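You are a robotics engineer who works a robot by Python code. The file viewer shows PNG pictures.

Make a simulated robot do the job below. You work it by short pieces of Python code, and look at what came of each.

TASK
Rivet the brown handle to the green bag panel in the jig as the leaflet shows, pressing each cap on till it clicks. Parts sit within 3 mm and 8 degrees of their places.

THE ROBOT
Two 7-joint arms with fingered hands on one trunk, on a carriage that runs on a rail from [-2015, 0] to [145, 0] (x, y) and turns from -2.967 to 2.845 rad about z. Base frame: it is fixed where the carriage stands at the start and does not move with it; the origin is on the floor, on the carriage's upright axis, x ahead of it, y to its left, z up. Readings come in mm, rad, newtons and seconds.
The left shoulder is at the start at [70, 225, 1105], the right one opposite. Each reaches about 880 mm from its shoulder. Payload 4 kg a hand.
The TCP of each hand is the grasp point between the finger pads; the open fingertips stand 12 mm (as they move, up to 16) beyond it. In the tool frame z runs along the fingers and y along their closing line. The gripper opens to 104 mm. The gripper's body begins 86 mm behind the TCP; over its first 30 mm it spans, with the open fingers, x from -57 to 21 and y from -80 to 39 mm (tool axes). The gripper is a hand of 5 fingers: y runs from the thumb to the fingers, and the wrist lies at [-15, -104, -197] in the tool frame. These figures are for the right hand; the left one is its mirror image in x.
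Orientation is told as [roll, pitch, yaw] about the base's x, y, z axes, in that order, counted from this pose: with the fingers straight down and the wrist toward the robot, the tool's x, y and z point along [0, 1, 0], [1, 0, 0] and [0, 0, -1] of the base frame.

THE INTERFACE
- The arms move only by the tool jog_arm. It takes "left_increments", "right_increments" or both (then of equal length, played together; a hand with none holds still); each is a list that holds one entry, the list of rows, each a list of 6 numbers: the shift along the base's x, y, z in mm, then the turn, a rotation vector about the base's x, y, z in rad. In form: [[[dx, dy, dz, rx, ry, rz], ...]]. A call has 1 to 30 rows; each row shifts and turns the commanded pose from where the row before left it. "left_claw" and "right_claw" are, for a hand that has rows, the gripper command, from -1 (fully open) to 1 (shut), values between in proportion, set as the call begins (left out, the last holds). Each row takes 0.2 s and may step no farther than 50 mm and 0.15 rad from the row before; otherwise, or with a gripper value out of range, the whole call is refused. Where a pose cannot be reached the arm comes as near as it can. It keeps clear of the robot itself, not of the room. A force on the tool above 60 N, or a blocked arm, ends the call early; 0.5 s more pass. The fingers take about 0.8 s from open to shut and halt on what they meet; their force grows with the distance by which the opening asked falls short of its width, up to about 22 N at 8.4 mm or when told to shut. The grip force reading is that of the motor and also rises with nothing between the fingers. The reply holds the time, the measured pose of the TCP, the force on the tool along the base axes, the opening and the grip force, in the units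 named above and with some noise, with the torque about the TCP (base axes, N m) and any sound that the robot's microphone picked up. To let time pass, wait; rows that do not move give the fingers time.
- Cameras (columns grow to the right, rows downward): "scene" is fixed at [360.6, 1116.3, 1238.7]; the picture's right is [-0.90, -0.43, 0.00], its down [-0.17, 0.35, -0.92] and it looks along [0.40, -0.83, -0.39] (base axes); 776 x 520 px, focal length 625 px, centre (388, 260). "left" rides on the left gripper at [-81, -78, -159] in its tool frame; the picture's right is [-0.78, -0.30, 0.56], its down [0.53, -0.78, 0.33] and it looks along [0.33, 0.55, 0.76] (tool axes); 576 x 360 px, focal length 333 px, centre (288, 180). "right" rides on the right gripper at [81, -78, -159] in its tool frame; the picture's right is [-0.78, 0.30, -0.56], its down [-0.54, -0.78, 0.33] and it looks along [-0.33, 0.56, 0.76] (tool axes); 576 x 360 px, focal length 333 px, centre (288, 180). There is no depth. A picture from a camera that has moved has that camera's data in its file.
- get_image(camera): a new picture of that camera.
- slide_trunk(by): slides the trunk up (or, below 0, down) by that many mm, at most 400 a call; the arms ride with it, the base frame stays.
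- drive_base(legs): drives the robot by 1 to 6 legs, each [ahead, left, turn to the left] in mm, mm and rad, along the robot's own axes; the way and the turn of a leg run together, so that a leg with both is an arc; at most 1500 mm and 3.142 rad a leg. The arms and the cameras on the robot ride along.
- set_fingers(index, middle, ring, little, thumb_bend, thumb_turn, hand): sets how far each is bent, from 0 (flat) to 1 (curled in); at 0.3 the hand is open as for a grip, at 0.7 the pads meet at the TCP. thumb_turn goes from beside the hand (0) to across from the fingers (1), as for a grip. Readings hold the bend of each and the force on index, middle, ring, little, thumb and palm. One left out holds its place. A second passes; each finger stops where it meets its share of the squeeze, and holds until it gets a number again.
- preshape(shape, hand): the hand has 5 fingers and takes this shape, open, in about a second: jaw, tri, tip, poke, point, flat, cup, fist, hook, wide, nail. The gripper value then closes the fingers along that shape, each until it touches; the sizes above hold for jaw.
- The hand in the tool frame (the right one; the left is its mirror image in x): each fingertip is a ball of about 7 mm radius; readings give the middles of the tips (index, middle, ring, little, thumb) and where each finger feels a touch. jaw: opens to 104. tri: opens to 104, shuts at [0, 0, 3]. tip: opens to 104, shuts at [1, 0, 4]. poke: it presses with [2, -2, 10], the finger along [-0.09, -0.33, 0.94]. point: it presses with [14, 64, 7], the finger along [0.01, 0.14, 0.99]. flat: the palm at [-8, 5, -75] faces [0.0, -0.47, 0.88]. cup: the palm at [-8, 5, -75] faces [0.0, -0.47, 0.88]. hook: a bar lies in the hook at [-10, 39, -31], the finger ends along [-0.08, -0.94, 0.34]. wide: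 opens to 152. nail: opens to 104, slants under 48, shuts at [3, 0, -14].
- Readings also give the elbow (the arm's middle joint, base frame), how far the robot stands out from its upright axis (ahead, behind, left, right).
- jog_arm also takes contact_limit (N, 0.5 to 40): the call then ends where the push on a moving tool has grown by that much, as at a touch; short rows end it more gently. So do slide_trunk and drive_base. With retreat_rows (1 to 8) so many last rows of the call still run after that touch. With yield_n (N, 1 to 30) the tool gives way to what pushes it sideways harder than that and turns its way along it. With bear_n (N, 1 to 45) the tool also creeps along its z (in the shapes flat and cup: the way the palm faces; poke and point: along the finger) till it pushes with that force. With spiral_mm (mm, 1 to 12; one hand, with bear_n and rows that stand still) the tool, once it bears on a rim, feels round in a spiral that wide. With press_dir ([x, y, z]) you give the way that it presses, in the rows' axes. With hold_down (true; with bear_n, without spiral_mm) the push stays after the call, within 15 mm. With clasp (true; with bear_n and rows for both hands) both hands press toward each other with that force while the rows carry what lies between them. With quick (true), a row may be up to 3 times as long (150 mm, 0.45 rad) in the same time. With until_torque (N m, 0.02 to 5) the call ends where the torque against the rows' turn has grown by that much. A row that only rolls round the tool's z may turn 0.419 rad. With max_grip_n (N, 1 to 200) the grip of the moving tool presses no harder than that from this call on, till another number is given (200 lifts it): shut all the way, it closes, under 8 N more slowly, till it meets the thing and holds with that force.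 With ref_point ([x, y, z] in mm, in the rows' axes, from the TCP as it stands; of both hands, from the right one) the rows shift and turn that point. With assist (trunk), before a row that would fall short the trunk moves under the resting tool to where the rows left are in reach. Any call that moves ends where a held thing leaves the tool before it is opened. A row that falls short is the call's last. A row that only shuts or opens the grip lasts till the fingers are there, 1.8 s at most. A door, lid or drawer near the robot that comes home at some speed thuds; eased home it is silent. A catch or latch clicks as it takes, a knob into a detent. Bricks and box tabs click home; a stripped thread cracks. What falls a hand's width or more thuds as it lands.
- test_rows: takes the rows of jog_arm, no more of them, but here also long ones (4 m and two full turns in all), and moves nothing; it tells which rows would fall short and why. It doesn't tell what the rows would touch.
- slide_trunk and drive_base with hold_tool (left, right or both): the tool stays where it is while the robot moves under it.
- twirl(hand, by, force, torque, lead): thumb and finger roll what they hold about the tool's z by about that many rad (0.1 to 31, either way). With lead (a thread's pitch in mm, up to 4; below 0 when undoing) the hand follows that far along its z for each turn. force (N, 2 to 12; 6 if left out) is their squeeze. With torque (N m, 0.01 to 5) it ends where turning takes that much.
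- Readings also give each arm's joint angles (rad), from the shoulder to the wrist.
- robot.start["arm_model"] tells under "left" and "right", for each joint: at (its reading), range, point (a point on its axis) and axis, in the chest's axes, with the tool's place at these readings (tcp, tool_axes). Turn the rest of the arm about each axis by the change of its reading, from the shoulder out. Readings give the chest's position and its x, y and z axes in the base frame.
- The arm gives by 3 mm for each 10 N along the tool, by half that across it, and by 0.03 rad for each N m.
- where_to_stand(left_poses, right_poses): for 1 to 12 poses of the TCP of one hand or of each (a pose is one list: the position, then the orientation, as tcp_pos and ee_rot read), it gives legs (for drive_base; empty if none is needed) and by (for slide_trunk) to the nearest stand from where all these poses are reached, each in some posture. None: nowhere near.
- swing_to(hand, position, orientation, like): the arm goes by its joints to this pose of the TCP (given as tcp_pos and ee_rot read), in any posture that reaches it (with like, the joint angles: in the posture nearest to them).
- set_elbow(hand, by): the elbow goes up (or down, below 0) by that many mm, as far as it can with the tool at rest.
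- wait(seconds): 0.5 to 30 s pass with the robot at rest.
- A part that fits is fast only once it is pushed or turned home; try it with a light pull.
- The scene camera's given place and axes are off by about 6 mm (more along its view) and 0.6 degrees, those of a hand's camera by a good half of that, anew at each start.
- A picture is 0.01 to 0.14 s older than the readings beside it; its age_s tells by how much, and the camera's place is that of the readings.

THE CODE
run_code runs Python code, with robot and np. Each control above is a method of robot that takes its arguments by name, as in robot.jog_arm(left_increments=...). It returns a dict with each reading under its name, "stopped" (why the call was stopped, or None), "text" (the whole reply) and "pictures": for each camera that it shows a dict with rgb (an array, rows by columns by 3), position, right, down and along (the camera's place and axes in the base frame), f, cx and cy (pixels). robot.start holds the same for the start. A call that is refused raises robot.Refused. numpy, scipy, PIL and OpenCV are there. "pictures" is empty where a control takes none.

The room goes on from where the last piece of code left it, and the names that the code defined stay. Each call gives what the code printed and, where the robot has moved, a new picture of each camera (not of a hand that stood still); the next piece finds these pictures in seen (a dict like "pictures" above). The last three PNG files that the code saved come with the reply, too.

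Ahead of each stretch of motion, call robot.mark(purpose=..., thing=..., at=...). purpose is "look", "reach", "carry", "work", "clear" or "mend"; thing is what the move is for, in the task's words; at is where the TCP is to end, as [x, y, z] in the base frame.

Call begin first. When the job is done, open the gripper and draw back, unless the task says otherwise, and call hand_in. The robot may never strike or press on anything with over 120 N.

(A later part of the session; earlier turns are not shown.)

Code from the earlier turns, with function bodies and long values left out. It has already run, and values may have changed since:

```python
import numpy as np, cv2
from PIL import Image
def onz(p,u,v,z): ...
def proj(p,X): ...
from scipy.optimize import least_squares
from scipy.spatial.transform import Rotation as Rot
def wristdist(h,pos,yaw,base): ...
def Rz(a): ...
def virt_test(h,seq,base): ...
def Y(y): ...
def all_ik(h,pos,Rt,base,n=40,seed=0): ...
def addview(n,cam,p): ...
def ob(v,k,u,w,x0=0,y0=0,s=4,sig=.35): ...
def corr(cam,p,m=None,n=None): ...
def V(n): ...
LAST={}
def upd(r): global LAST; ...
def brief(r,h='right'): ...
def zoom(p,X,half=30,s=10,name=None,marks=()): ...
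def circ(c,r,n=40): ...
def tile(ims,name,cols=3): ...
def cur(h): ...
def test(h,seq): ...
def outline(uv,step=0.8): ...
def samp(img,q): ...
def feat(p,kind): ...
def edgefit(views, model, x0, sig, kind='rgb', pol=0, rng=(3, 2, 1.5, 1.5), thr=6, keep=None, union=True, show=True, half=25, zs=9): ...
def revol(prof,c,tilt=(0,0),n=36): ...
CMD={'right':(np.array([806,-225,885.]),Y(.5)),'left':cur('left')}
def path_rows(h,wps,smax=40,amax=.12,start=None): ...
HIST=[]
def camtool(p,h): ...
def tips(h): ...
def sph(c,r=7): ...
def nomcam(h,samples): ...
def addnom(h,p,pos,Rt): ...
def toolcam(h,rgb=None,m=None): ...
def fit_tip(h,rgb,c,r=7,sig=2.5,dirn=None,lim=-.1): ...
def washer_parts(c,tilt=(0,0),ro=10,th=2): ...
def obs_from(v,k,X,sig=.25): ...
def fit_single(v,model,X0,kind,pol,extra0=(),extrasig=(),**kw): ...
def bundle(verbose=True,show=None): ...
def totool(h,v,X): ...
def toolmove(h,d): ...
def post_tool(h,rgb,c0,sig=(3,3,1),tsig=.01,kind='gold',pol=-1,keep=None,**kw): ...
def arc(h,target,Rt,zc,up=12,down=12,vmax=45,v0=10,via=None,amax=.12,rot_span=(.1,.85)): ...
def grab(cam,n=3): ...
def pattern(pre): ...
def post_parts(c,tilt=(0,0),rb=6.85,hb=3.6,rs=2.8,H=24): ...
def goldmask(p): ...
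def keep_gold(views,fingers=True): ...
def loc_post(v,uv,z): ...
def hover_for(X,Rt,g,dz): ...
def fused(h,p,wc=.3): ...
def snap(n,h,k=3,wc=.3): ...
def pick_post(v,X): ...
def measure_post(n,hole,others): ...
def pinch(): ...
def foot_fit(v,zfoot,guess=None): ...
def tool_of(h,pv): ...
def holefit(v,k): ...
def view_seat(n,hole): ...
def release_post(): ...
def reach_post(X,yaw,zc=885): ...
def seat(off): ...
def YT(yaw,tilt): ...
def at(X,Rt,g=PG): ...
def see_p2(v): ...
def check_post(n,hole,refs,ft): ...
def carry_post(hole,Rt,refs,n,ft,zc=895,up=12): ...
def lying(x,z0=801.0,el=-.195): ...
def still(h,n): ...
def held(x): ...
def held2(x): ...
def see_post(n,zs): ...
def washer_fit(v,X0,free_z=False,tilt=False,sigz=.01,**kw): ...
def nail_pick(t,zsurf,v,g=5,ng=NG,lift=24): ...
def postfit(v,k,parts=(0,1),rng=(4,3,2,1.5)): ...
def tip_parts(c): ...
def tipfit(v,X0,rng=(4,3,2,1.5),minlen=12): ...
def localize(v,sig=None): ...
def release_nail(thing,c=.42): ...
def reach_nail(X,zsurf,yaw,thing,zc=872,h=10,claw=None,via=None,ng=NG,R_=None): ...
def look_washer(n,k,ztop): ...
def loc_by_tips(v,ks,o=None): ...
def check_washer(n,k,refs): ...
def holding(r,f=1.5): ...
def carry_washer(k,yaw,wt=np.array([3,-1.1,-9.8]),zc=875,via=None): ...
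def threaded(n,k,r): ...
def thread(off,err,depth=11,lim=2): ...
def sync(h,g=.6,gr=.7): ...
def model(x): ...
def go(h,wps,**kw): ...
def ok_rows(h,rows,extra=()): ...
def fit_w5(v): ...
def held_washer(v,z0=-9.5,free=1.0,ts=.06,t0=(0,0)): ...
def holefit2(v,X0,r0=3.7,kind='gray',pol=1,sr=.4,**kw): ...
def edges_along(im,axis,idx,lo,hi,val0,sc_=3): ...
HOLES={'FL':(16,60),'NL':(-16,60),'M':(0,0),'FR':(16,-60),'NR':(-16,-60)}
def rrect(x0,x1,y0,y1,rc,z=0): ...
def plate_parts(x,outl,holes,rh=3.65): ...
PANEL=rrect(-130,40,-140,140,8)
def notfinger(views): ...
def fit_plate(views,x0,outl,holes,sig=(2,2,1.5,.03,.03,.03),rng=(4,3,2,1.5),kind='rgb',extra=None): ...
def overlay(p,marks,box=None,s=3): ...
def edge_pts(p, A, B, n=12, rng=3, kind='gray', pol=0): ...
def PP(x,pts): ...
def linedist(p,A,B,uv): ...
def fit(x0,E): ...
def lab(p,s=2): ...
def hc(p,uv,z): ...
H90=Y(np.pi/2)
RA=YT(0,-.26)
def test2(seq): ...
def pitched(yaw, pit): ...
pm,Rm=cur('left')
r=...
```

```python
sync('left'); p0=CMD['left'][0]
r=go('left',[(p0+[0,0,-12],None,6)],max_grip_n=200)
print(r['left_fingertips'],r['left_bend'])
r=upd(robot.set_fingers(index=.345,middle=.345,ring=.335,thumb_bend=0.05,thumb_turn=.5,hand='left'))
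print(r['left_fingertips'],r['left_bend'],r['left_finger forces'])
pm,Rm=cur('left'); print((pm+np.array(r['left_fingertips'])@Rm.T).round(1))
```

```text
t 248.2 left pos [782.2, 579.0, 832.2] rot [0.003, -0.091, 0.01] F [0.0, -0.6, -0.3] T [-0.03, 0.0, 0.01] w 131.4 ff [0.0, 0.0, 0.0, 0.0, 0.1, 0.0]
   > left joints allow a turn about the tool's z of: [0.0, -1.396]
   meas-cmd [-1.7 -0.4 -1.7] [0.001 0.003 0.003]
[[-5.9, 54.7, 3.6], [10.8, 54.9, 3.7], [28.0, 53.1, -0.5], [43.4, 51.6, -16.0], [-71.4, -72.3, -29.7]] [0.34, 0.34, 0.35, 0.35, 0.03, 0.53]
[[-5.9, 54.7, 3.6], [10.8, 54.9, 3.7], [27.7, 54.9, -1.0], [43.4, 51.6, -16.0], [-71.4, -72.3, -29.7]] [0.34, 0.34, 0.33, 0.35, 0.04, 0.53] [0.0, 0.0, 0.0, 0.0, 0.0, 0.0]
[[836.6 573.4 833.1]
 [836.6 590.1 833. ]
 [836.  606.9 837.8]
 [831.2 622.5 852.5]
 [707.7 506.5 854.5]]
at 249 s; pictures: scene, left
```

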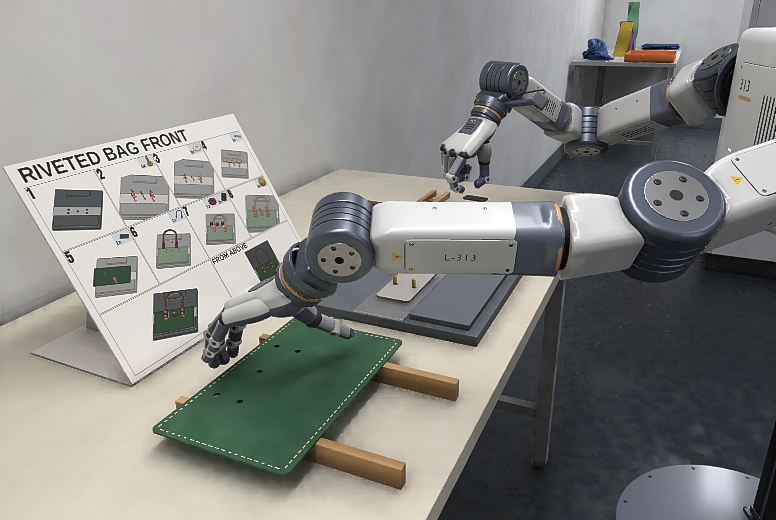

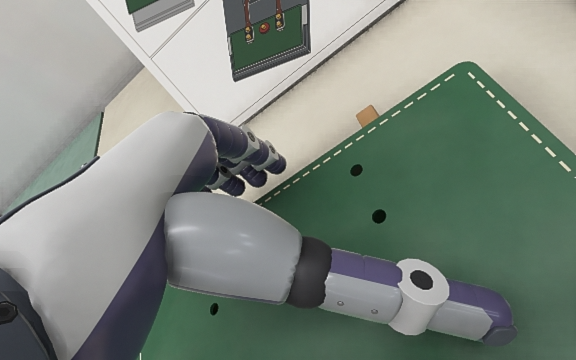

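```python
sync('left'); p0=CMD['left'][0]; pm=cur('left')[0]
dz=820.5-pm[2]
robot.mark(purpose='work',thing='green bag panel',at=[687,579,821])
r=go('left',[(p0+[-.5,0,dz+3],None,5),(p0+[-3,0,dz],None,5),(p0+[-35,0,dz],None,5)],contact_limit=8)
print(r['left_fingertips'])
snap('l69','left'); addview('s69','scene',grab('scene',3))
tile([V('s66')['rgb'][290:510,130:490],V('s69')['rgb'][290:510,130:490]],'a.png',2)
```

```text
t 251.5 left pos [748.1, 578.6, 820.9] rot [0.003, -0.091, 0.01] F [0.6, 1.3, -0.1] T [-0.04, -0.04, 0.03] w 131.0 ff [0.7, 0.1, 0.1, 0.1, 0.0, 0.0]
   > left_touch: [[-7.2, 46.6, -3.6], -, -, -, -]
   > left joints allow a turn about the tool's z of: [0.349, -1.745]
   meas-cmd [ 0.5 -0.4 -0.5] [0.    0.001 0.001]
[[-5.9, 54.7, 3.6], [10.8, 54.9, 3.7], [28.1, 55.6, -0.6], [43.4, 51.6, -16.0], [-71.4, -72.3, -29.7]]
at 252 s; pictures: scene, left, a.png
```

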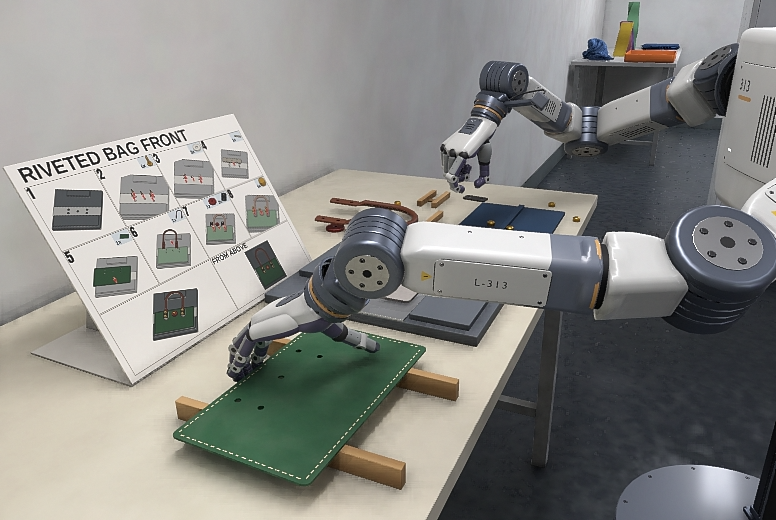

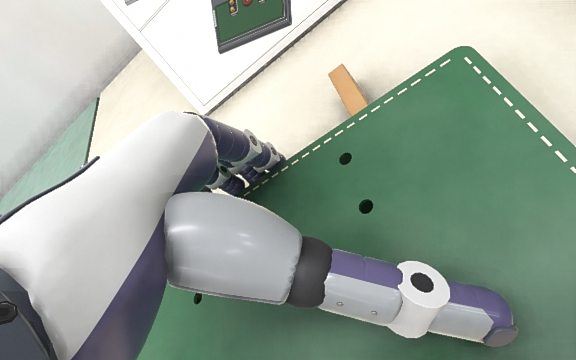

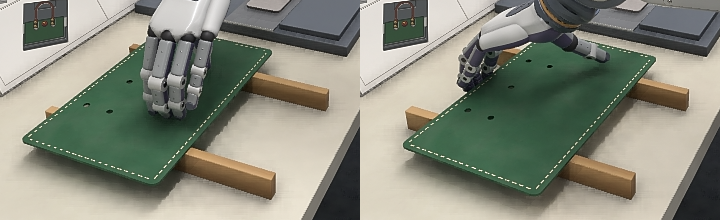

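```python
p0=CMD['left'][0]
rows=[[-s,0,0,0,0,0] for s in (5,8,10,10,10,9,5,3)]
r=go('left',(rows,(p0+[-60,0,0],CMD['left'][1])))
snap('l70','left'); addview('s70','scene',grab('scene',4))
print(PANEL.min(0),PANEL.max(0))
pl=V('l70'); 
def hole_auto(p,X0,rng=(5,3,2,1.5)):
    x,qq,ims=edgefit([p],lambda x:[circ((x[0],x[1],X0[2]),3.65,40)],X0[:2],[5,5],'gray',1,rng=rng,half=12,zs=8); return np.r_[x,X0[2]],qq,ims[0]
x0=np.array([784.3-89,590.1,827.7,0,0,0])
Image.fromarray(overlay(pl,plate_parts(x0,PANEL,list(HOLES)),None,2)).save('a.png')
Image.fromarray(overlay(V('s70'),plate_parts(x0,PANEL,list(HOLES)),(190,310,500,520),4)).save('b.png')
```

```text
t 253.7 left pos [688.4, 578.7, 820.4] rot [0.003, -0.091, 0.01] F [0.9, -0.3, 0.3] T [0.02, 0.0, -0.03] w 134.7 ff [0.0, 0.0, 0.2, 0.0, 0.1, 0.0]
   > left joints allow a turn about the tool's z of: [0.698, -2.269]
   meas-cmd [ 0.8 -0.3 -1. ] [0.    0.001 0.001]
[-130. -140.    0.] [ 40. 140.   0.]
at 254 s; pictures: scene, left, a.png, b.png
```

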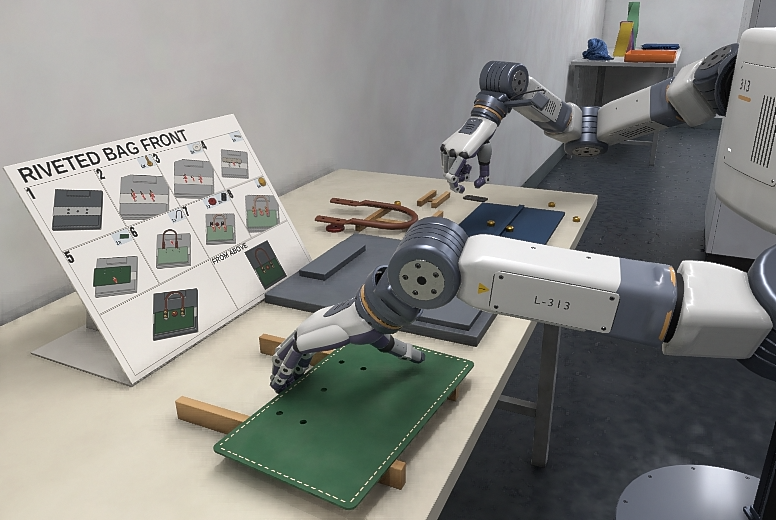

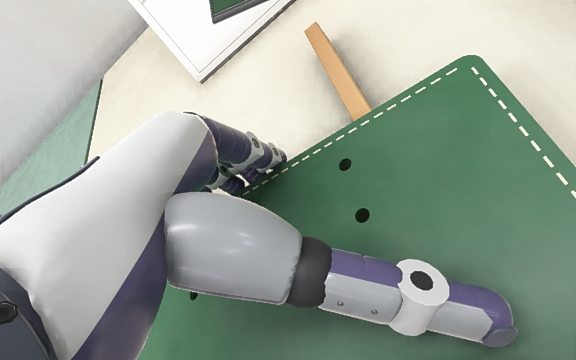

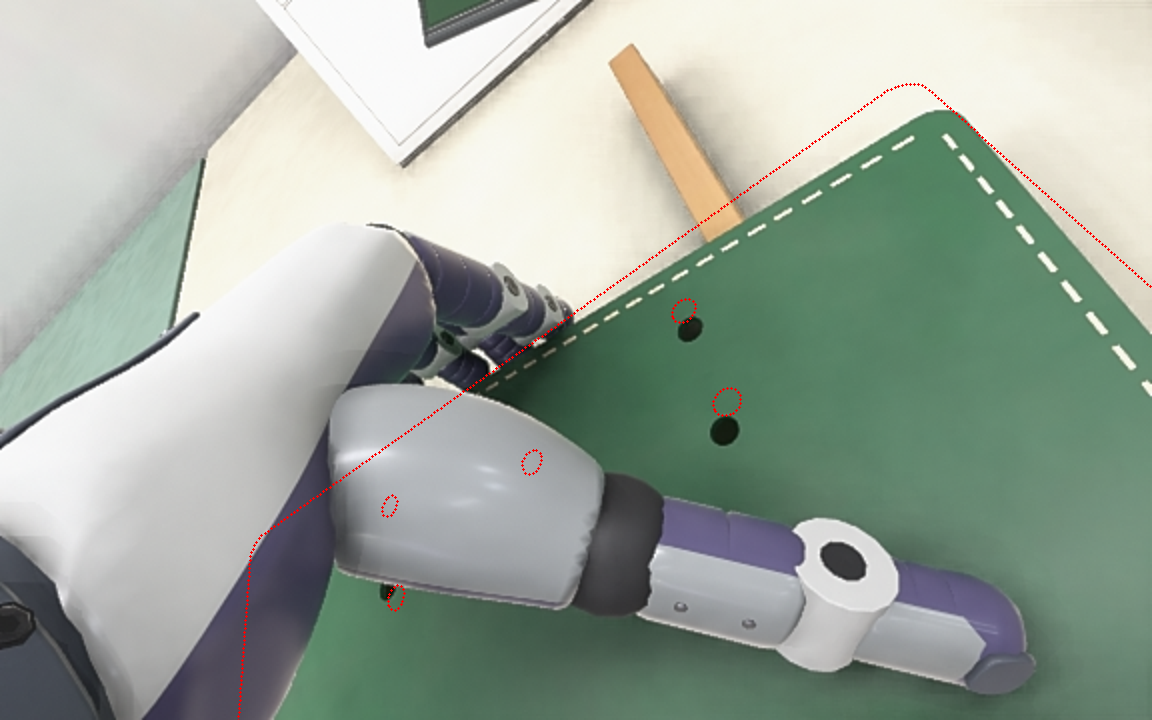

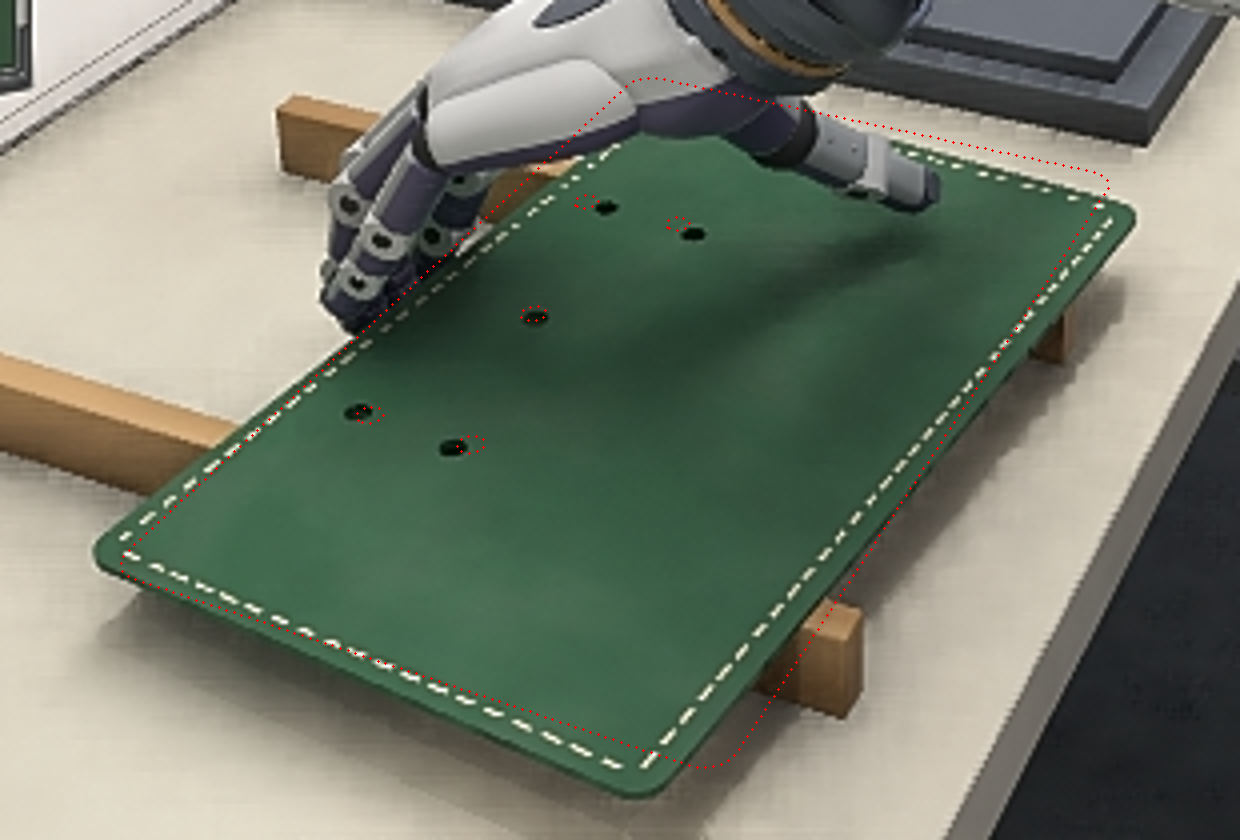

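```python
def plate_pts(obs,x0,sig=(9,9,3,.05,.05,.2)):
    f=lambda x:np.concatenate([(proj(p,PP(x,(*HOLES[k],0)))-uv)/s for p,k,uv,s in obs]+[(x-x0)/sig])
    s=least_squares(f,x0,loss='soft_l1'); return s.x,s.fun[:-6]
pl,ps=V('l70'),V('s70')
obs=[(pl,'FR',(345,164.5),.5),(pl,'NR',(362.3,215.2),.5)]+[(ps,k,(190+u/4,310+v/4),.5) for k,(u,v) in dict(FR=(606,207),NR=(692,234),M=(535,317),FL=(358,412),NL=(453,448)).items()]
x,res=plate_pts(obs,x0,(9,9,.5,.002,.002,.2)); print(x.round(3),res.round(1))
x,q=fit_plate([pl,ps],x,PANEL,['FR','NR'],sig=(1,1,.4,.002,.002,.01),rng=(2,1.5)); print(x.round(3),q)
XP=x.copy(); psi=x[5]; Rp=Rz(psi)
CP=PP(x,(-45,0,-1.75)); print('centre',CP.round(1),'left edge',PP(x,(-45,140,0)).round(1),'right edge',PP(x,(-45,-140,0)).round(1))
Image.fromarray(overlay(ps,plate_parts(x,PANEL,list(HOLES)),(190,310,500,520),4)).save('b.png')
HL_=Y(np.pi/2+psi); RA_=YT(psi,-.26)
Lc=PP(x,(-45,147,0))-HL_@[11,54.8,3.6]; Lc[2]=825; Rc_=PP(x,(-45,-147,0)); Rc_[2]=826
print(Lc.round(1),Rc_.round(1))
seq=[(((692,580,850),pitched(0,.1)),None),((Lc+[0,6,25],HL_),((660,250,900),YT(.4,-.15))),((Lc+[0,6,0],HL_),(Rc_+[0,-6,30],RA_)),((Lc,HL_),(Rc_,RA_)),((Lc+[0,0,45],HL_),(Rc_+[0,0,45],RA_)),(((690,322,870),H90),((679,83,870),RA)),(((690,322,836),H90),((679,83,836),RA))]
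print(test2(seq))
```

```text
[693.716 591.869 827.732  -0.     -0.     -0.087] [-0.1  0.4  0.3 -0.  -0.8 -0.   0.  -0.3 -0.2  0.3  0.1 -0.1 -0.1 -0.6]
[693.735 592.    827.379  -0.     -0.001  -0.086] (0.2, 537)
centre [648.9 595.9 825.6] left edge [661.  735.4 827.3] right edge [636.8 456.4 827.4]
[667.8 686.8 825. ] [636.2 449.4 826. ]
right hand would fall short: row 4 (row 4: the arm would meet the robot's body; short by 18.0 mm and 0.0 rad; another posture of the arm reaches the last pose; with assist the robot looks for a place from which the rows are in reach)
at 254 s; pictures: scene, b.png
```

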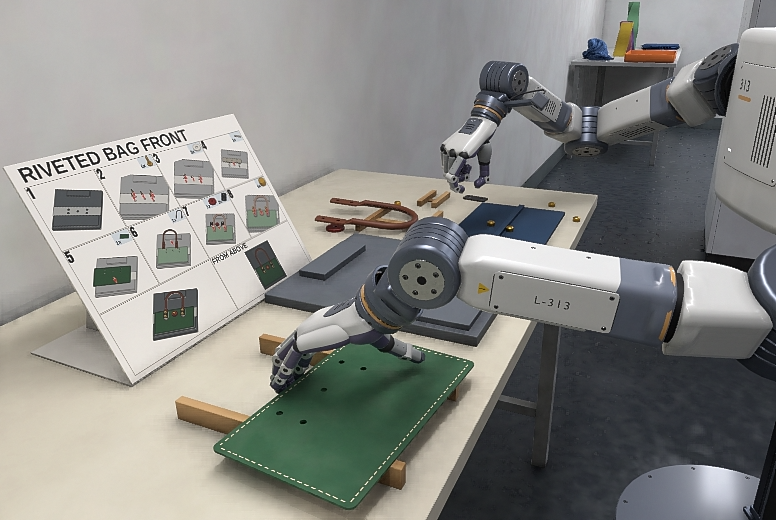

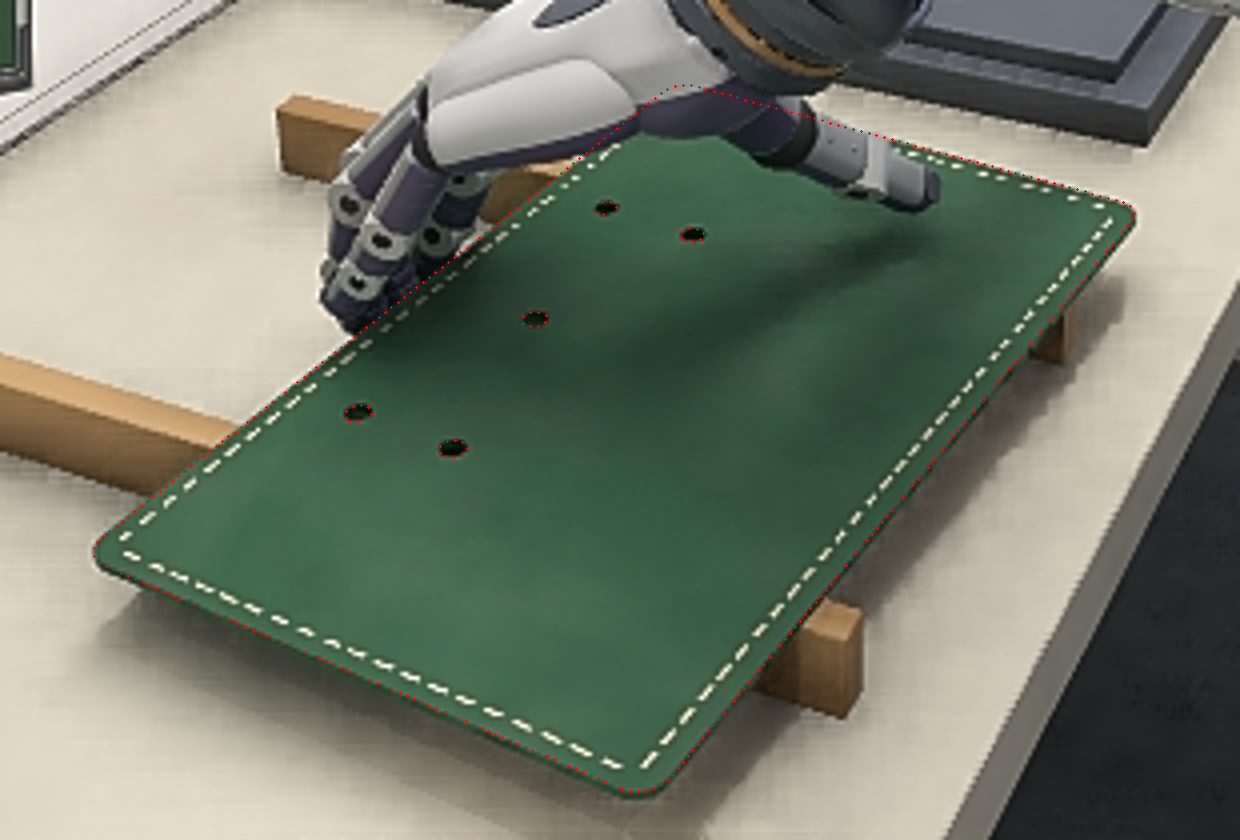

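```python
for sh in (20,35,45):
    d=-Rp[:,1]*sh
    seq=[(((692,580,850),pitched(0,.1)),None),((Lc+[0,6,25],HL_),((660,250,900),YT(.4,-.15))),((Lc+[0,6,0],HL_),(Rc_+d+[0,-6,30],RA_)),((Lc+d,HL_),(Rc_+d+[0,0,-5],RA_)),((Lc+d+[0,0,45],HL_),(Rc_+d+[0,0,45],RA_)),(((690,322,870),H90),((679,83,870),RA)),(((690,322,836),H90),((679,83,836),RA))]
    print(sh,test2(seq))
print([ (h[2].get('right_shape'),h[2].get('right_width'),h[2].get('right_fingertips')) for h in HIST if h[2].get('right_shape')=='tip' and h[2]['right_width']>30][:6])
```

```text
20 every row is in reach
35 every row is in reach
45 every row is in reach
[('tip', 34.4, [[0.5, 21.2, 3.9], [-8.8, -4.4, -46.7], [-24.0, -7.8, -55.0], [-36.3, -7.5, -62.2], [-0.4, -27.2, 3.9]])]
at 254 s; pictures: scene
```

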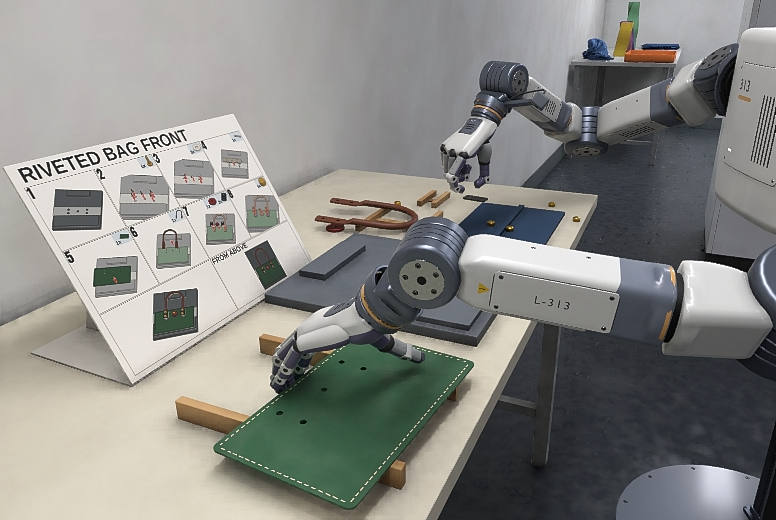

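```python
def dual_ok(rl,rr_):
    n=max(len(rl),len(rr_)); f=lambda rows:[[[float(a) for a in q] for q in rows+[[0]*6]*(n-len(rows))]]
    t=robot.test_rows(left_increments=f(rl),right_increments=f(rr_))['text'].split('\n')[0]
    if 'every row' not in t: print(t)
    return 'every row' in t
HL_=pitched(np.pi/2+psi,-.04); RA_=YT(psi,-.23)
Lc=PP(XP,(-45,140+8+4,0)); Lc[2]=821.5; Lc=Lc-HL_@[11,54.8,3.6]
Rc_=PP(XP,(-45,-147-30,0)); Rc_[2]=821.5; Rc_=Rc_-RA_@[.5,0,3.5]
print(Lc.round(1),Rc_.round(1))
sync('left'); sync('right')
pL=CMD['left'][0]
a1=path_rows('left',[(pL+[3,0,5],None,8)]); keep=CMD['left']; CMD['left']=a1[1]
a2=arc('left',Lc,HL_,856,up=14,down=20,vmax=22,v0=9,rot_span=(.12,.8),amax=.13); CMD['left']=keep
rl=(a1[0]+a2[0],a2[1])
rr_=arc('right',Rc_+[0,0,14],RA_,904,up=0,down=25,vmax=38,v0=7)
k=max(0,len(rl[0])-len(rr_[0])); rr_=([[0]*6]*k+rr_[0],rr_[1]); print(len(rl[0]),len(rr_[0]))
ok=dual_ok(rl[0]+[[0]*6]*(len(rr_[0])-len(rl[0]))+[list(np.r_[-Rp[:,1]*30,0,0,0])],rr_[0]+[[0,0,-16,0,0,0]])
if ok:
    robot.mark(purpose='reach',thing='green bag panel',at=[float(a) for a in Rc_.round()])
    upd(robot.preshape(shape='tip',hand='right'))
    r=go('left',rl,other=(rr_,-.6),max_grip_n=200)
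    for h in('left','right'):
        pm,Rm=cur(h); print(h,r[h+'_fingertips'],(pm+np.array(r[h+'_fingertips'])@Rm.T).round(1).tolist())
```

```text
[668.3 692.  827.3] [633.5 418.3 824.8]
18 18
t 258.7 left pos [667.5, 692.5, 827.0] rot [-0.005, 0.046, 1.478] F [-0.5, 0.2, 0.8] T [-0.01, -0.03, -0.01] w 131.1 ff [0.0, 0.0, 0.0, 0.1, 0.1, 0.0]
   > left joints allow a turn about the tool's z of: [1.396, -0.175]
   > right joints allow a turn about the tool's z of: [0.0, -1.571]
   meas-cmd [-0.8  0.5 -0.3] [-0.006 -0.004 -0.006]
t 258.7 right pos [632.7, 417.1, 839.2] rot [0.228, 0.001, -0.083] F [-0.4, 0.3, 0.1] T [0.02, 0.02, -0.02] w 81.4 ff [0.0, 0.1, 0.0, 0.1, 0.0, 0.0]
   > left joints allow a turn about the tool's z of: [1.396, -0.175]
   > right joints allow a turn about the tool's z of: [0.0, -1.571]
   meas-cmd [-0.8 -1.2  0.4] [-0.002  0.001  0.003]
left [[-5.9, 54.6, 4.3], [10.8, 54.9, 3.7], [28.1, 55.6, -0.6], [43.4, 51.6, -16.0], [-71.5, -71.6, -31.1]] [[678.4, 746.1, 820.2], [661.8, 747.9, 820.7], [644.7, 750.4, 824.9], [629.1, 748.6, 840.4], [732.0, 616.1, 861.7]]
right [[0.0, 49.0, 4.1], [-9.3, -4.0, -46.8], [-24.7, -7.5, -55.0], [-36.1, -7.9, -61.9], [-0.3, -49.1, 3.3]] [[681.6, 414.0, 835.2], [627.1, 397.9, 882.7], [622.2, 381.4, 887.2], [620.8, 368.8, 891.3], [583.8, 421.6, 836.0]]
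at 259 s; pictures: scene, right, left
```

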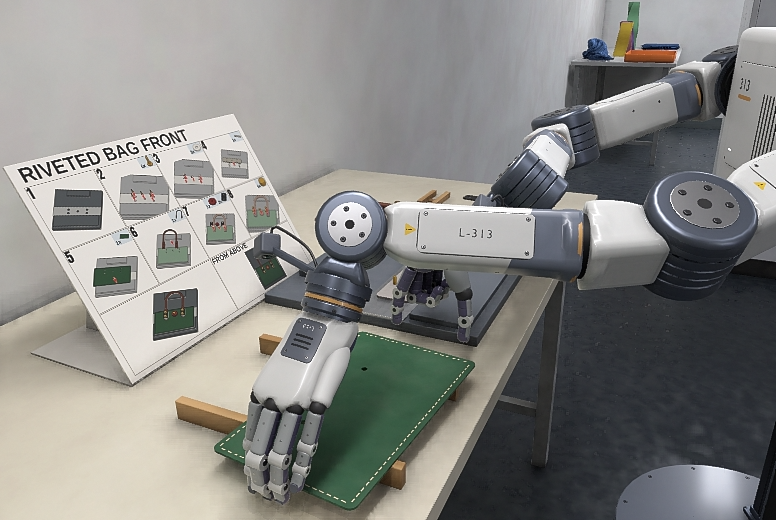

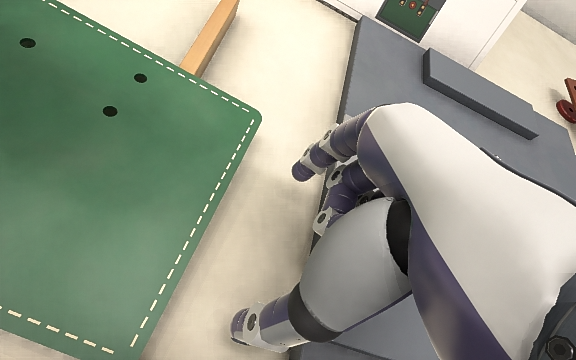

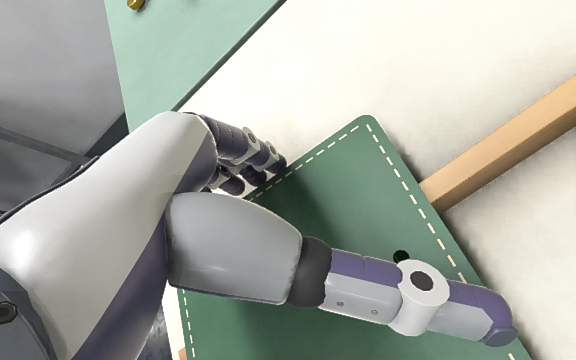

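```python
robot.mark(purpose='reach',thing='green bag panel',at=[666,668,827])
r=upd(robot.set_fingers(index=.39,middle=.39,ring=.39,little=.36,thumb_bend=0.03,thumb_turn=.8,hand='left'))
pm,Rm=cur('left'); print(r['left_fingertips'],r['left_bend'],r['left_finger forces'],(pm+np.array(r['left_fingertips'])@Rm.T).round(1).tolist())
u=-Rp[:,1]
rl=path_rows('left',[(CMD['left'][0]+u*4+[0,0,.7],None,4),(CMD['left'][0]+u*22+[0,0,.7],None,6),(CMD['left'][0]+u*25+[0,0,.7],None,3)])
rr_=path_rows('right',[(CMD['right'][0]+[0,0,-14],None,5)])
r=go('left',rl,other=(rr_,None))
for h in('left','right'):
    pm,Rm=cur(h); print(h,r[h+'_fingertips'],(pm+np.array(r[h+'_fingertips'])@Rm.T).round(1).tolist())
snap('l71','left'); snap('r71','right'); addview('s71','scene',grab('scene',3))
```

```text
[[-5.6, 48.1, 4.0], [10.8, 48.4, 3.8], [28.0, 48.0, 0.0], [42.2, 48.2, -15.4], [-33.6, -72.9, -7.9]] [0.39, 0.39, 0.39, 0.39, 0.18, 0.76] [0.4, 0.1, 0.1, 0.0, 0.1, 0.1] [[677.7, 739.8, 821.1], [661.4, 741.7, 821.2], [644.3, 743.0, 825.0], [630.1, 745.3, 840.3], [694.4, 617.5, 838.7]]
t 261.4 left pos [666.0, 667.7, 827.1] rot [-0.007, 0.045, 1.478] F [-0.1, 0.3, 0.4] T [-0.01, 0.01, 0.03] w 112.6 ff [0.1, 0.0, 0.1, 0.0, 0.0, 0.0]
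   > left joints allow a turn about the tool's z of: [1.571, -0.349]
   > right joints allow a turn about the tool's z of: [0.175, -1.396]
   meas-cmd [-0.1  0.6 -0.9] [-0.006 -0.007 -0.006]
t 261.4 right pos [631.5, 417.0, 823.9] rot [0.228, 0.002, -0.083] F [-0.7, -0.1, -0.8] T [0.0, 0.0, -0.01] w 81.4 ff [0.1, 0.0, 0.1, 0.1, 0.0, 0.0]
   > left joints allow a turn about the tool's z of: [1.571, -0.349]
   > right joints allow a turn about the tool's z of: [0.175, -1.396]
   meas-cmd [-2.  -1.3 -0.9] [-0.002  0.002  0.003]
left [[-5.6, 48.1, 4.0], [10.8, 48.4, 3.8], [28.0, 48.0, 0.0], [41.9, 48.9, -14.9], [-32.4, -76.4, -9.5]] [[676.0, 714.8, 821.0], [659.7, 716.7, 821.1], [642.6, 718.0, 824.7], [628.8, 720.9, 839.5], [691.2, 589.1, 840.3]]
right [[0.0, 49.0, 4.1], [-9.3, -4.0, -46.8], [-24.7, -7.5, -55.0], [-36.1, -7.9, -61.9], [-0.3, -49.1, 3.3]] [[680.4, 413.9, 819.8], [626.0, 397.8, 867.4], [621.1, 381.2, 871.9], [619.7, 368.7, 876.1], [582.6, 421.5, 820.7]]
at 261 s; pictures: scene, right, left
```

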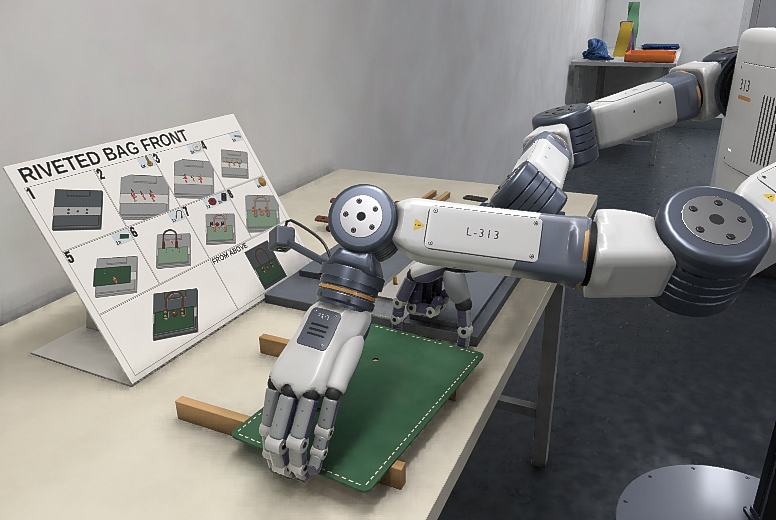

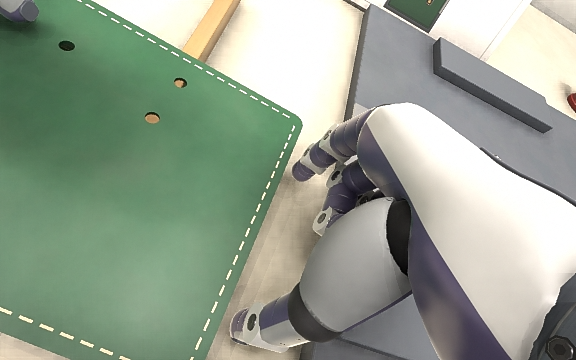

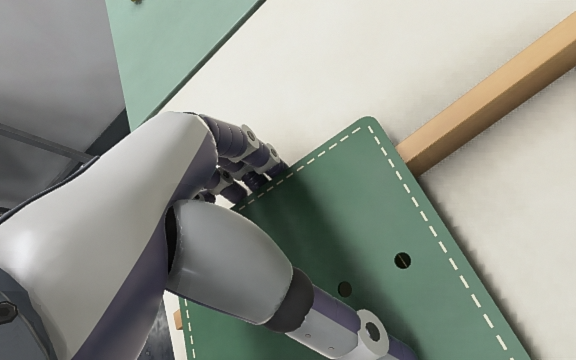

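```python
def panel_pose(vl,vr,x0,guess=None,show=False):
    pl,pr=V(vl),V(vr); obs=[]; ims=[]
    for p,ks in((pl,('FL','NL')),(pr,('M','FR','NR'))):
        for k in ks:
            X0=PP(x0,(*HOLES[k],0))
            if guess is not None: X0=onz(p,*guess[k],X0[2])
            x,qq,im=edgefit([p],lambda x:[circ((x[0],x[1],X0[2]),3.65,40)],X0[:2],[3,3],'rgb',0,rng=(2.5,1.5,1.2),half=14,zs=8); ims+=im
            obs.append((p,k,proj(p,np.r_[x,X0[2]]),.7))
    x,res=plate_pts(obs,x0,(9,9,2,.02,.02,.2))
    if show: tile(ims,'a.png',5)
    return x,res,{k:uv for p,k,uv,s in obs}
G=dict(FL=(402.5,260),NL=(345,289),M=(66.5,45.5),FR=(180.5,82.5),NR=(152,118))
x0=XP.copy(); x0[:3]-=Rp[:,1]*28
x,res,G=panel_pose('l71','r71',x0,G,True); print(x.round(3),res.round(1),G)
def rel(x):
    Rm_=Rot.from_rotvec(x[3:6]).as_matrix()
    for h,ii in(('left',(0,1,2,4)),('right',(0,4))):
        pm,Rm=cur(h); T=pm+np.array(LAST[h+'_fingertips'])[list(ii)]@Rm.T; print(h,((T-x[:3])@Rm_).round(1).tolist())
rel(x); XP=x.copy()
```

```text
[689.376 565.357 829.901  -0.023  -0.002  -0.112] [-0.   0.  -0.6 -1.3  0.3  0.7  0.7 -0.1 -0.   0.1] {'FL': array([402.6671524 , 260.61984699]), 'NL': array([344.82962325, 289.44003028]), 'M': array([66.75442167, 45.83938404]), 'FR': array([180.90367574,  82.72288424]), 'NR': array([152.13826851, 117.89769949])}
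left [[-30.0, 147.2, -5.4], [-46.4, 147.2, -5.3], [-63.6, 146.6, -1.6], [-0.9, 23.6, 10.9]]
right [[8.0, -151.3, -13.6], [-90.1, -154.6, -12.5]]
at 261 s; pictures: a.png
```

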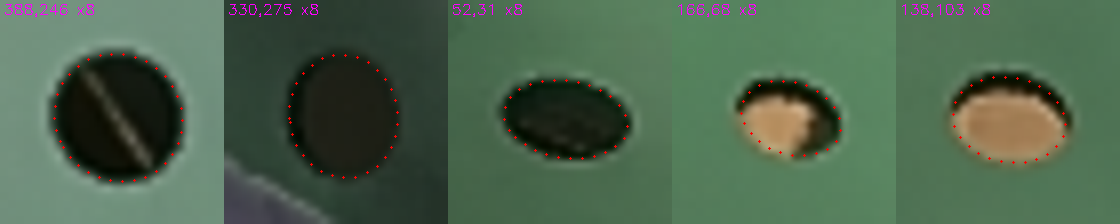

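```python
robot.mark(purpose='carry',thing='green bag panel',at=[679,83,837])
def mid_ref():
    return [float(a) for a in (cur('left')[0]+cur('left')[1]@[11,41,0]+cur('right')[0]+cur('right')[1]@[7,0,0])/2-cur('right')[0]]
r=go('left',still('left',8),other=(still('right',8),None),clasp=True,bear_n=6,ref_point=mid_ref())
for h in('left','right'):
    pm,Rm=cur(h); print(h,r[h+'_fingertips'],(pm+np.array(r[h+'_fingertips'])@Rm.T).round(1).tolist())
```

```text
t 263.5 left pos [665.9, 662.2, 827.4] rot [-0.004, 0.042, 1.479] F [0.7, 5.9, 0.2] T [0.02, -0.04, -0.02] w 114.1 ff [3.2, 0.7, 1.8, 0.0, 0.0, 0.0]
   > left_mean force: [0.06, 3.72, -0.12]
   > left_touch: [[-7.7, 44.4, -0.1], [12.4, 43.9, -0.2], [27.0, 43.3, 0.1], -, -]
   > right_mean force: [-0.22, -3.65, -0.02]
   > right_touch: [[5.7, 49.0, -0.2], -, -, -, [5.5, -49.7, -0.4]]
   > left joints allow a turn about the tool's z of: [1.745, -0.349]
   > right joints allow a turn about the tool's z of: [0.0, -1.396]
   meas-cmd [-0.2 -4.9 -0.6] [-0.002 -0.004 -0.005]
t 263.5 right pos [632.4, 422.7, 823.6] rot [0.226, 0.003, -0.088] F [-0.7, -5.1, -0.3] T [-0.02, 0.01, -0.03] w 85.4 ff [3.4, 0.0, 0.0, 0.1, 2.3, 0.0]
   > left_mean force: [0.06, 3.72, -0.12]
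   > left_touch: [[-7.7, 44.4, -0.1], [12.4, 43.9, -0.2], [27.0, 43.3, 0.1], -, -]
   > right_mean force: [-0.22, -3.65, -0.02]
   > right_touch: [[5.7, 49.0, -0.2], -, -, -, [5.5, -49.7, -0.4]]
   > left joints allow a turn about the tool's z of: [1.745, -0.349]
   > right joints allow a turn about the tool's z of: [0.0, -1.396]
   meas-cmd [-1.1  4.4 -1.2] [-0.004  0.003 -0.002]
left [[-5.8, 49.7, 4.0], [12.0, 49.6, 5.5], [26.5, 50.1, 0.7], [42.6, 50.3, -15.3], [-31.9, -76.4, -8.9]] [[676.2, 710.9, 821.3], [658.5, 712.4, 819.8], [644.1, 714.4, 824.5], [628.1, 716.8, 840.4], [690.7, 583.6, 839.6]]
right [[0.0, 49.0, 4.1], [-9.3, -4.0, -46.8], [-24.7, -7.5, -55.0], [-36.1, -7.9, -61.9], [0.2, -50.0, 3.6]] [[681.3, 419.3, 819.5], [626.8, 403.6, 867.1], [621.9, 387.1, 871.7], [620.4, 374.5, 875.9], [582.7, 428.1, 820.3]]
at 264 s; pictures: scene, right, left
```

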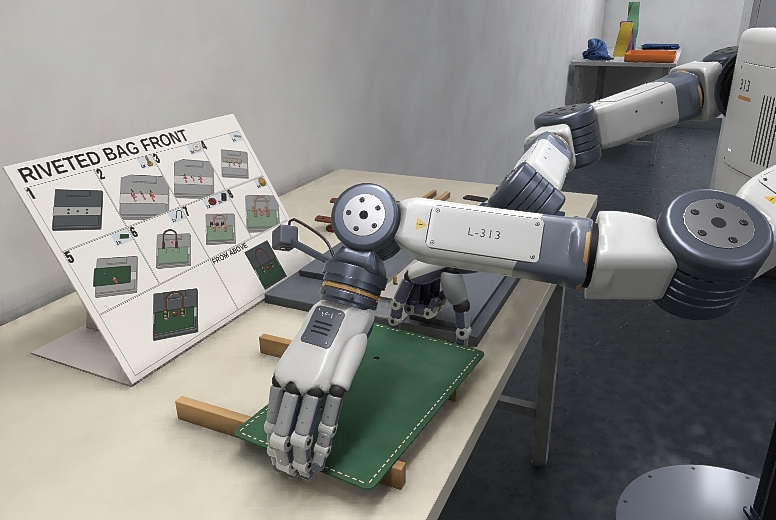

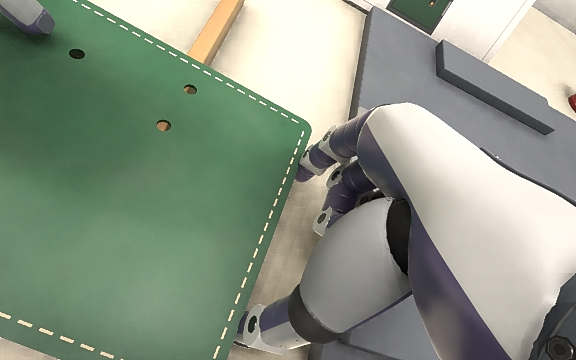

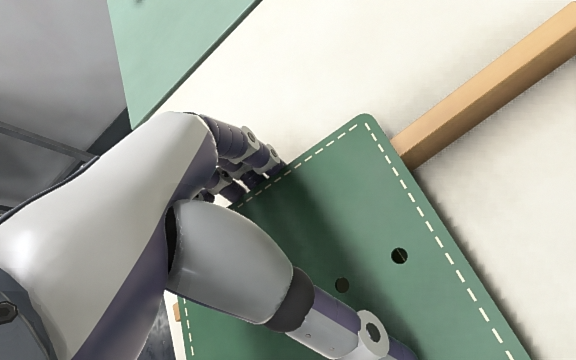

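```python
def clasp_rows(rows,n=6.5,**kw):
    rows=[[float(a) for a in q] for q in rows]
    r=upd(robot.jog_arm(left_increments=[rows],right_increments=[rows],clasp=True,bear_n=n,ref_point=mid_ref(),**kw))
    for h in('left','right'):
        CMD[h]=cur(h); print(h,r[h+'_tcp_pos'],r[h+'_ee_rot'],'F',r[h+'_force'],r[h+'_finger forces'],r.get(h+'_touch'))
    if r['stopped']: print('STOPPED',r['stopped'])
    return r
r=clasp_rows([[0,0,s,0,0,0] for s in (2,4,6,6,4)])
snap('l72','left'); snap('r72','right'); addview('s72','scene',grab('scene',3))
x0=XP.copy(); x0[2]=849.5; x0[3:5]=0
x,res,G=panel_pose('l72','r72',x0,dict(FL=(399,256),NL=(342,285),M=(77,54),FR=(190.5,90),NR=(163.5,125.5)),True); print(x.round(3),res.round(1),G); rel(x); XP=x.copy()
```

```text
left [665.4, 663.6, 848.7] [-0.002, 0.044, 1.48] F [-1.0, 5.1, -0.2] [1.6, 0.3, 2.7, 0.0, 0.0, 0.1] [[-8.5, 42.6, 0.3], [11.4, 43.2, -0.5], [25.9, 42.9, -2.0], None, None]
right [633.9, 423.2, 845.0] [0.225, 0.002, -0.091] F [-0.7, -4.6, -0.5] [3.5, 0.0, 0.0, 0.0, 1.2, 0.1] [[4.4, 47.0, -0.1], None, None, None, [5.3, -46.5, -3.1]]
[689.626 562.316 850.027  -0.009   0.008  -0.108] [ 0.9 -0.7 -1.6  0.  -0.   0.6  0.4 -1.2  0.   1. ] {'FL': array([402.24563942, 257.75006176]), 'NL': array([345.67668649, 285.43900606]), 'M': array([80.59037838, 56.76378239]), 'FR': array([193.15382049,  93.71844718]), 'NR': array([166.20524988, 128.00786787])}
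left [[-28.1, 146.2, -5.7], [-46.4, 145.7, -6.4], [-62.1, 145.6, -3.5], [-1.7, 22.0, 12.0]]
right [[5.7, -144.1, -10.6], [-86.8, -145.6, -10.2]]
at 265 s; pictures: scene, right, left, a.png
```

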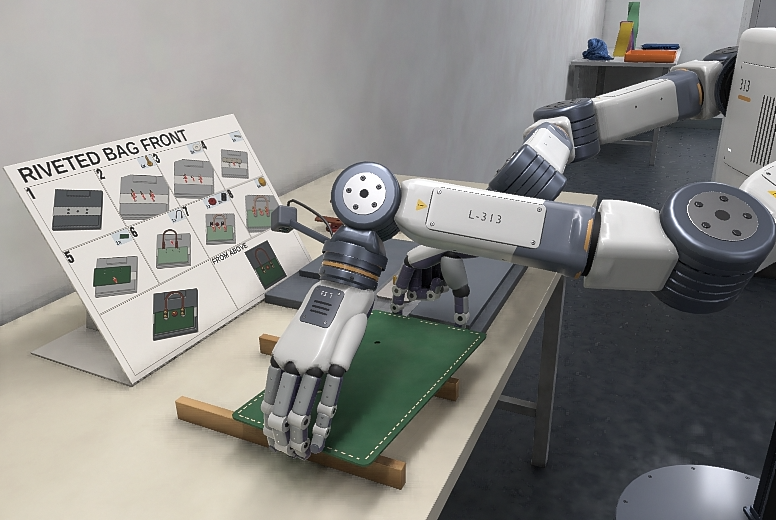

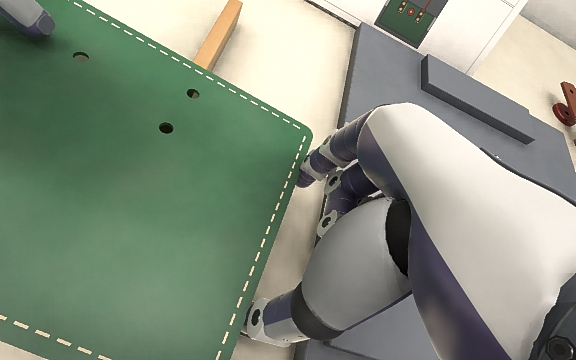

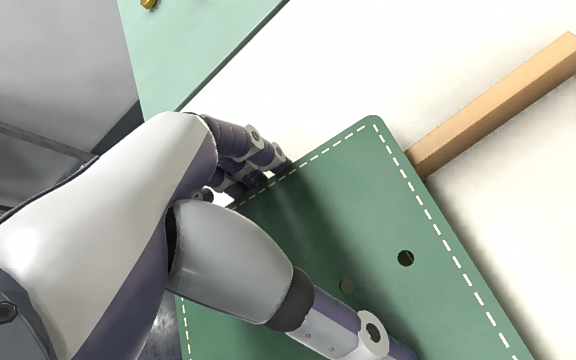

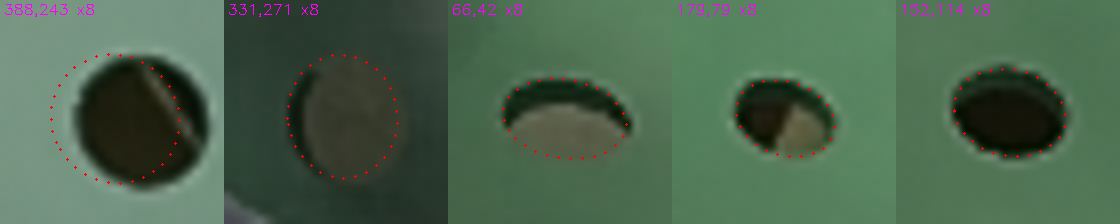

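```python
for h in('left','right'): print(LAST[h+'_fingertips'],LAST[h+'_bend'],LAST[h+'_width'])
G['FL']=(405.5,258.3)
x,res,G=panel_pose('l72','r72',XP,G,True); print(x.round(3),res.round(1),G); rel(x); XP=x.copy()
x2,q=fit_plate([V('l72')],x,PANEL,['FL','NL'],sig=(3,3,3,.03,.03,.03),rng=(3,2,1.5)); print('left only',x2.round(3),q)
x3,q=fit_plate([V('r72')],x,PANEL,['M','FR','NR'],sig=(3,3,3,.03,.03,.03),rng=(3,2,1.5)); print('right only',x3.round(3),q)
Image.fromarray(overlay(V('s72'),plate_parts(x,PANEL,list(HOLES)),(210,290,510,490),4)).save('b.png')
Image.fromarray(overlay(V('r72'),plate_parts(x3,PANEL,list(HOLES)),(0,0,360,360),3)).save('c.png')
```

```text
[[-7.7, 48.1, 3.5], [10.6, 48.0, 4.1], [26.3, 48.0, 1.0], [43.0, 51.4, -15.4], [-32.1, -77.0, -9.7]] [0.38, 0.39, 0.39, 0.37, 0.08, 0.76] 113.3
[[-1.6, 46.0, 3.8], [-9.3, -4.4, -51.9], [-24.6, -6.0, -59.9], [-36.2, -7.6, -65.4], [-1.3, -46.5, 3.0]] [0.39, 0.96, 0.98, 0.99, 0.39, 1.0] 82.1
[689.604 561.896 850.147  -0.026   0.018  -0.122] [ 0.1 -0.1 -0.9 -0.9  0.6  0.7  1.1 -0.9 -0.3  0.7] {'FL': array([405.70839957, 258.18820874]), 'NL': array([347.44954501, 285.92599067]), 'M': array([80.85918611, 56.9402772 ]), 'FR': array([193.16866505,  93.72966568]), 'NR': array([166.21196564, 128.00032657])}
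left [[-30.0, 146.3, -3.6], [-48.3, 145.6, -4.5], [-64.1, 145.2, -1.7], [-2.1, 22.2, 12.3]]
right [[7.7, -143.4, -13.1], [-84.8, -146.2, -13.6]]
left only [688.576 562.513 845.473   0.014   0.016  -0.132] (0.33, 252)
right only [689.604 561.896 850.147  -0.026   0.018  -0.122] (0.6, 214)
at 265 s; pictures: a.png, b.png, c.png
```

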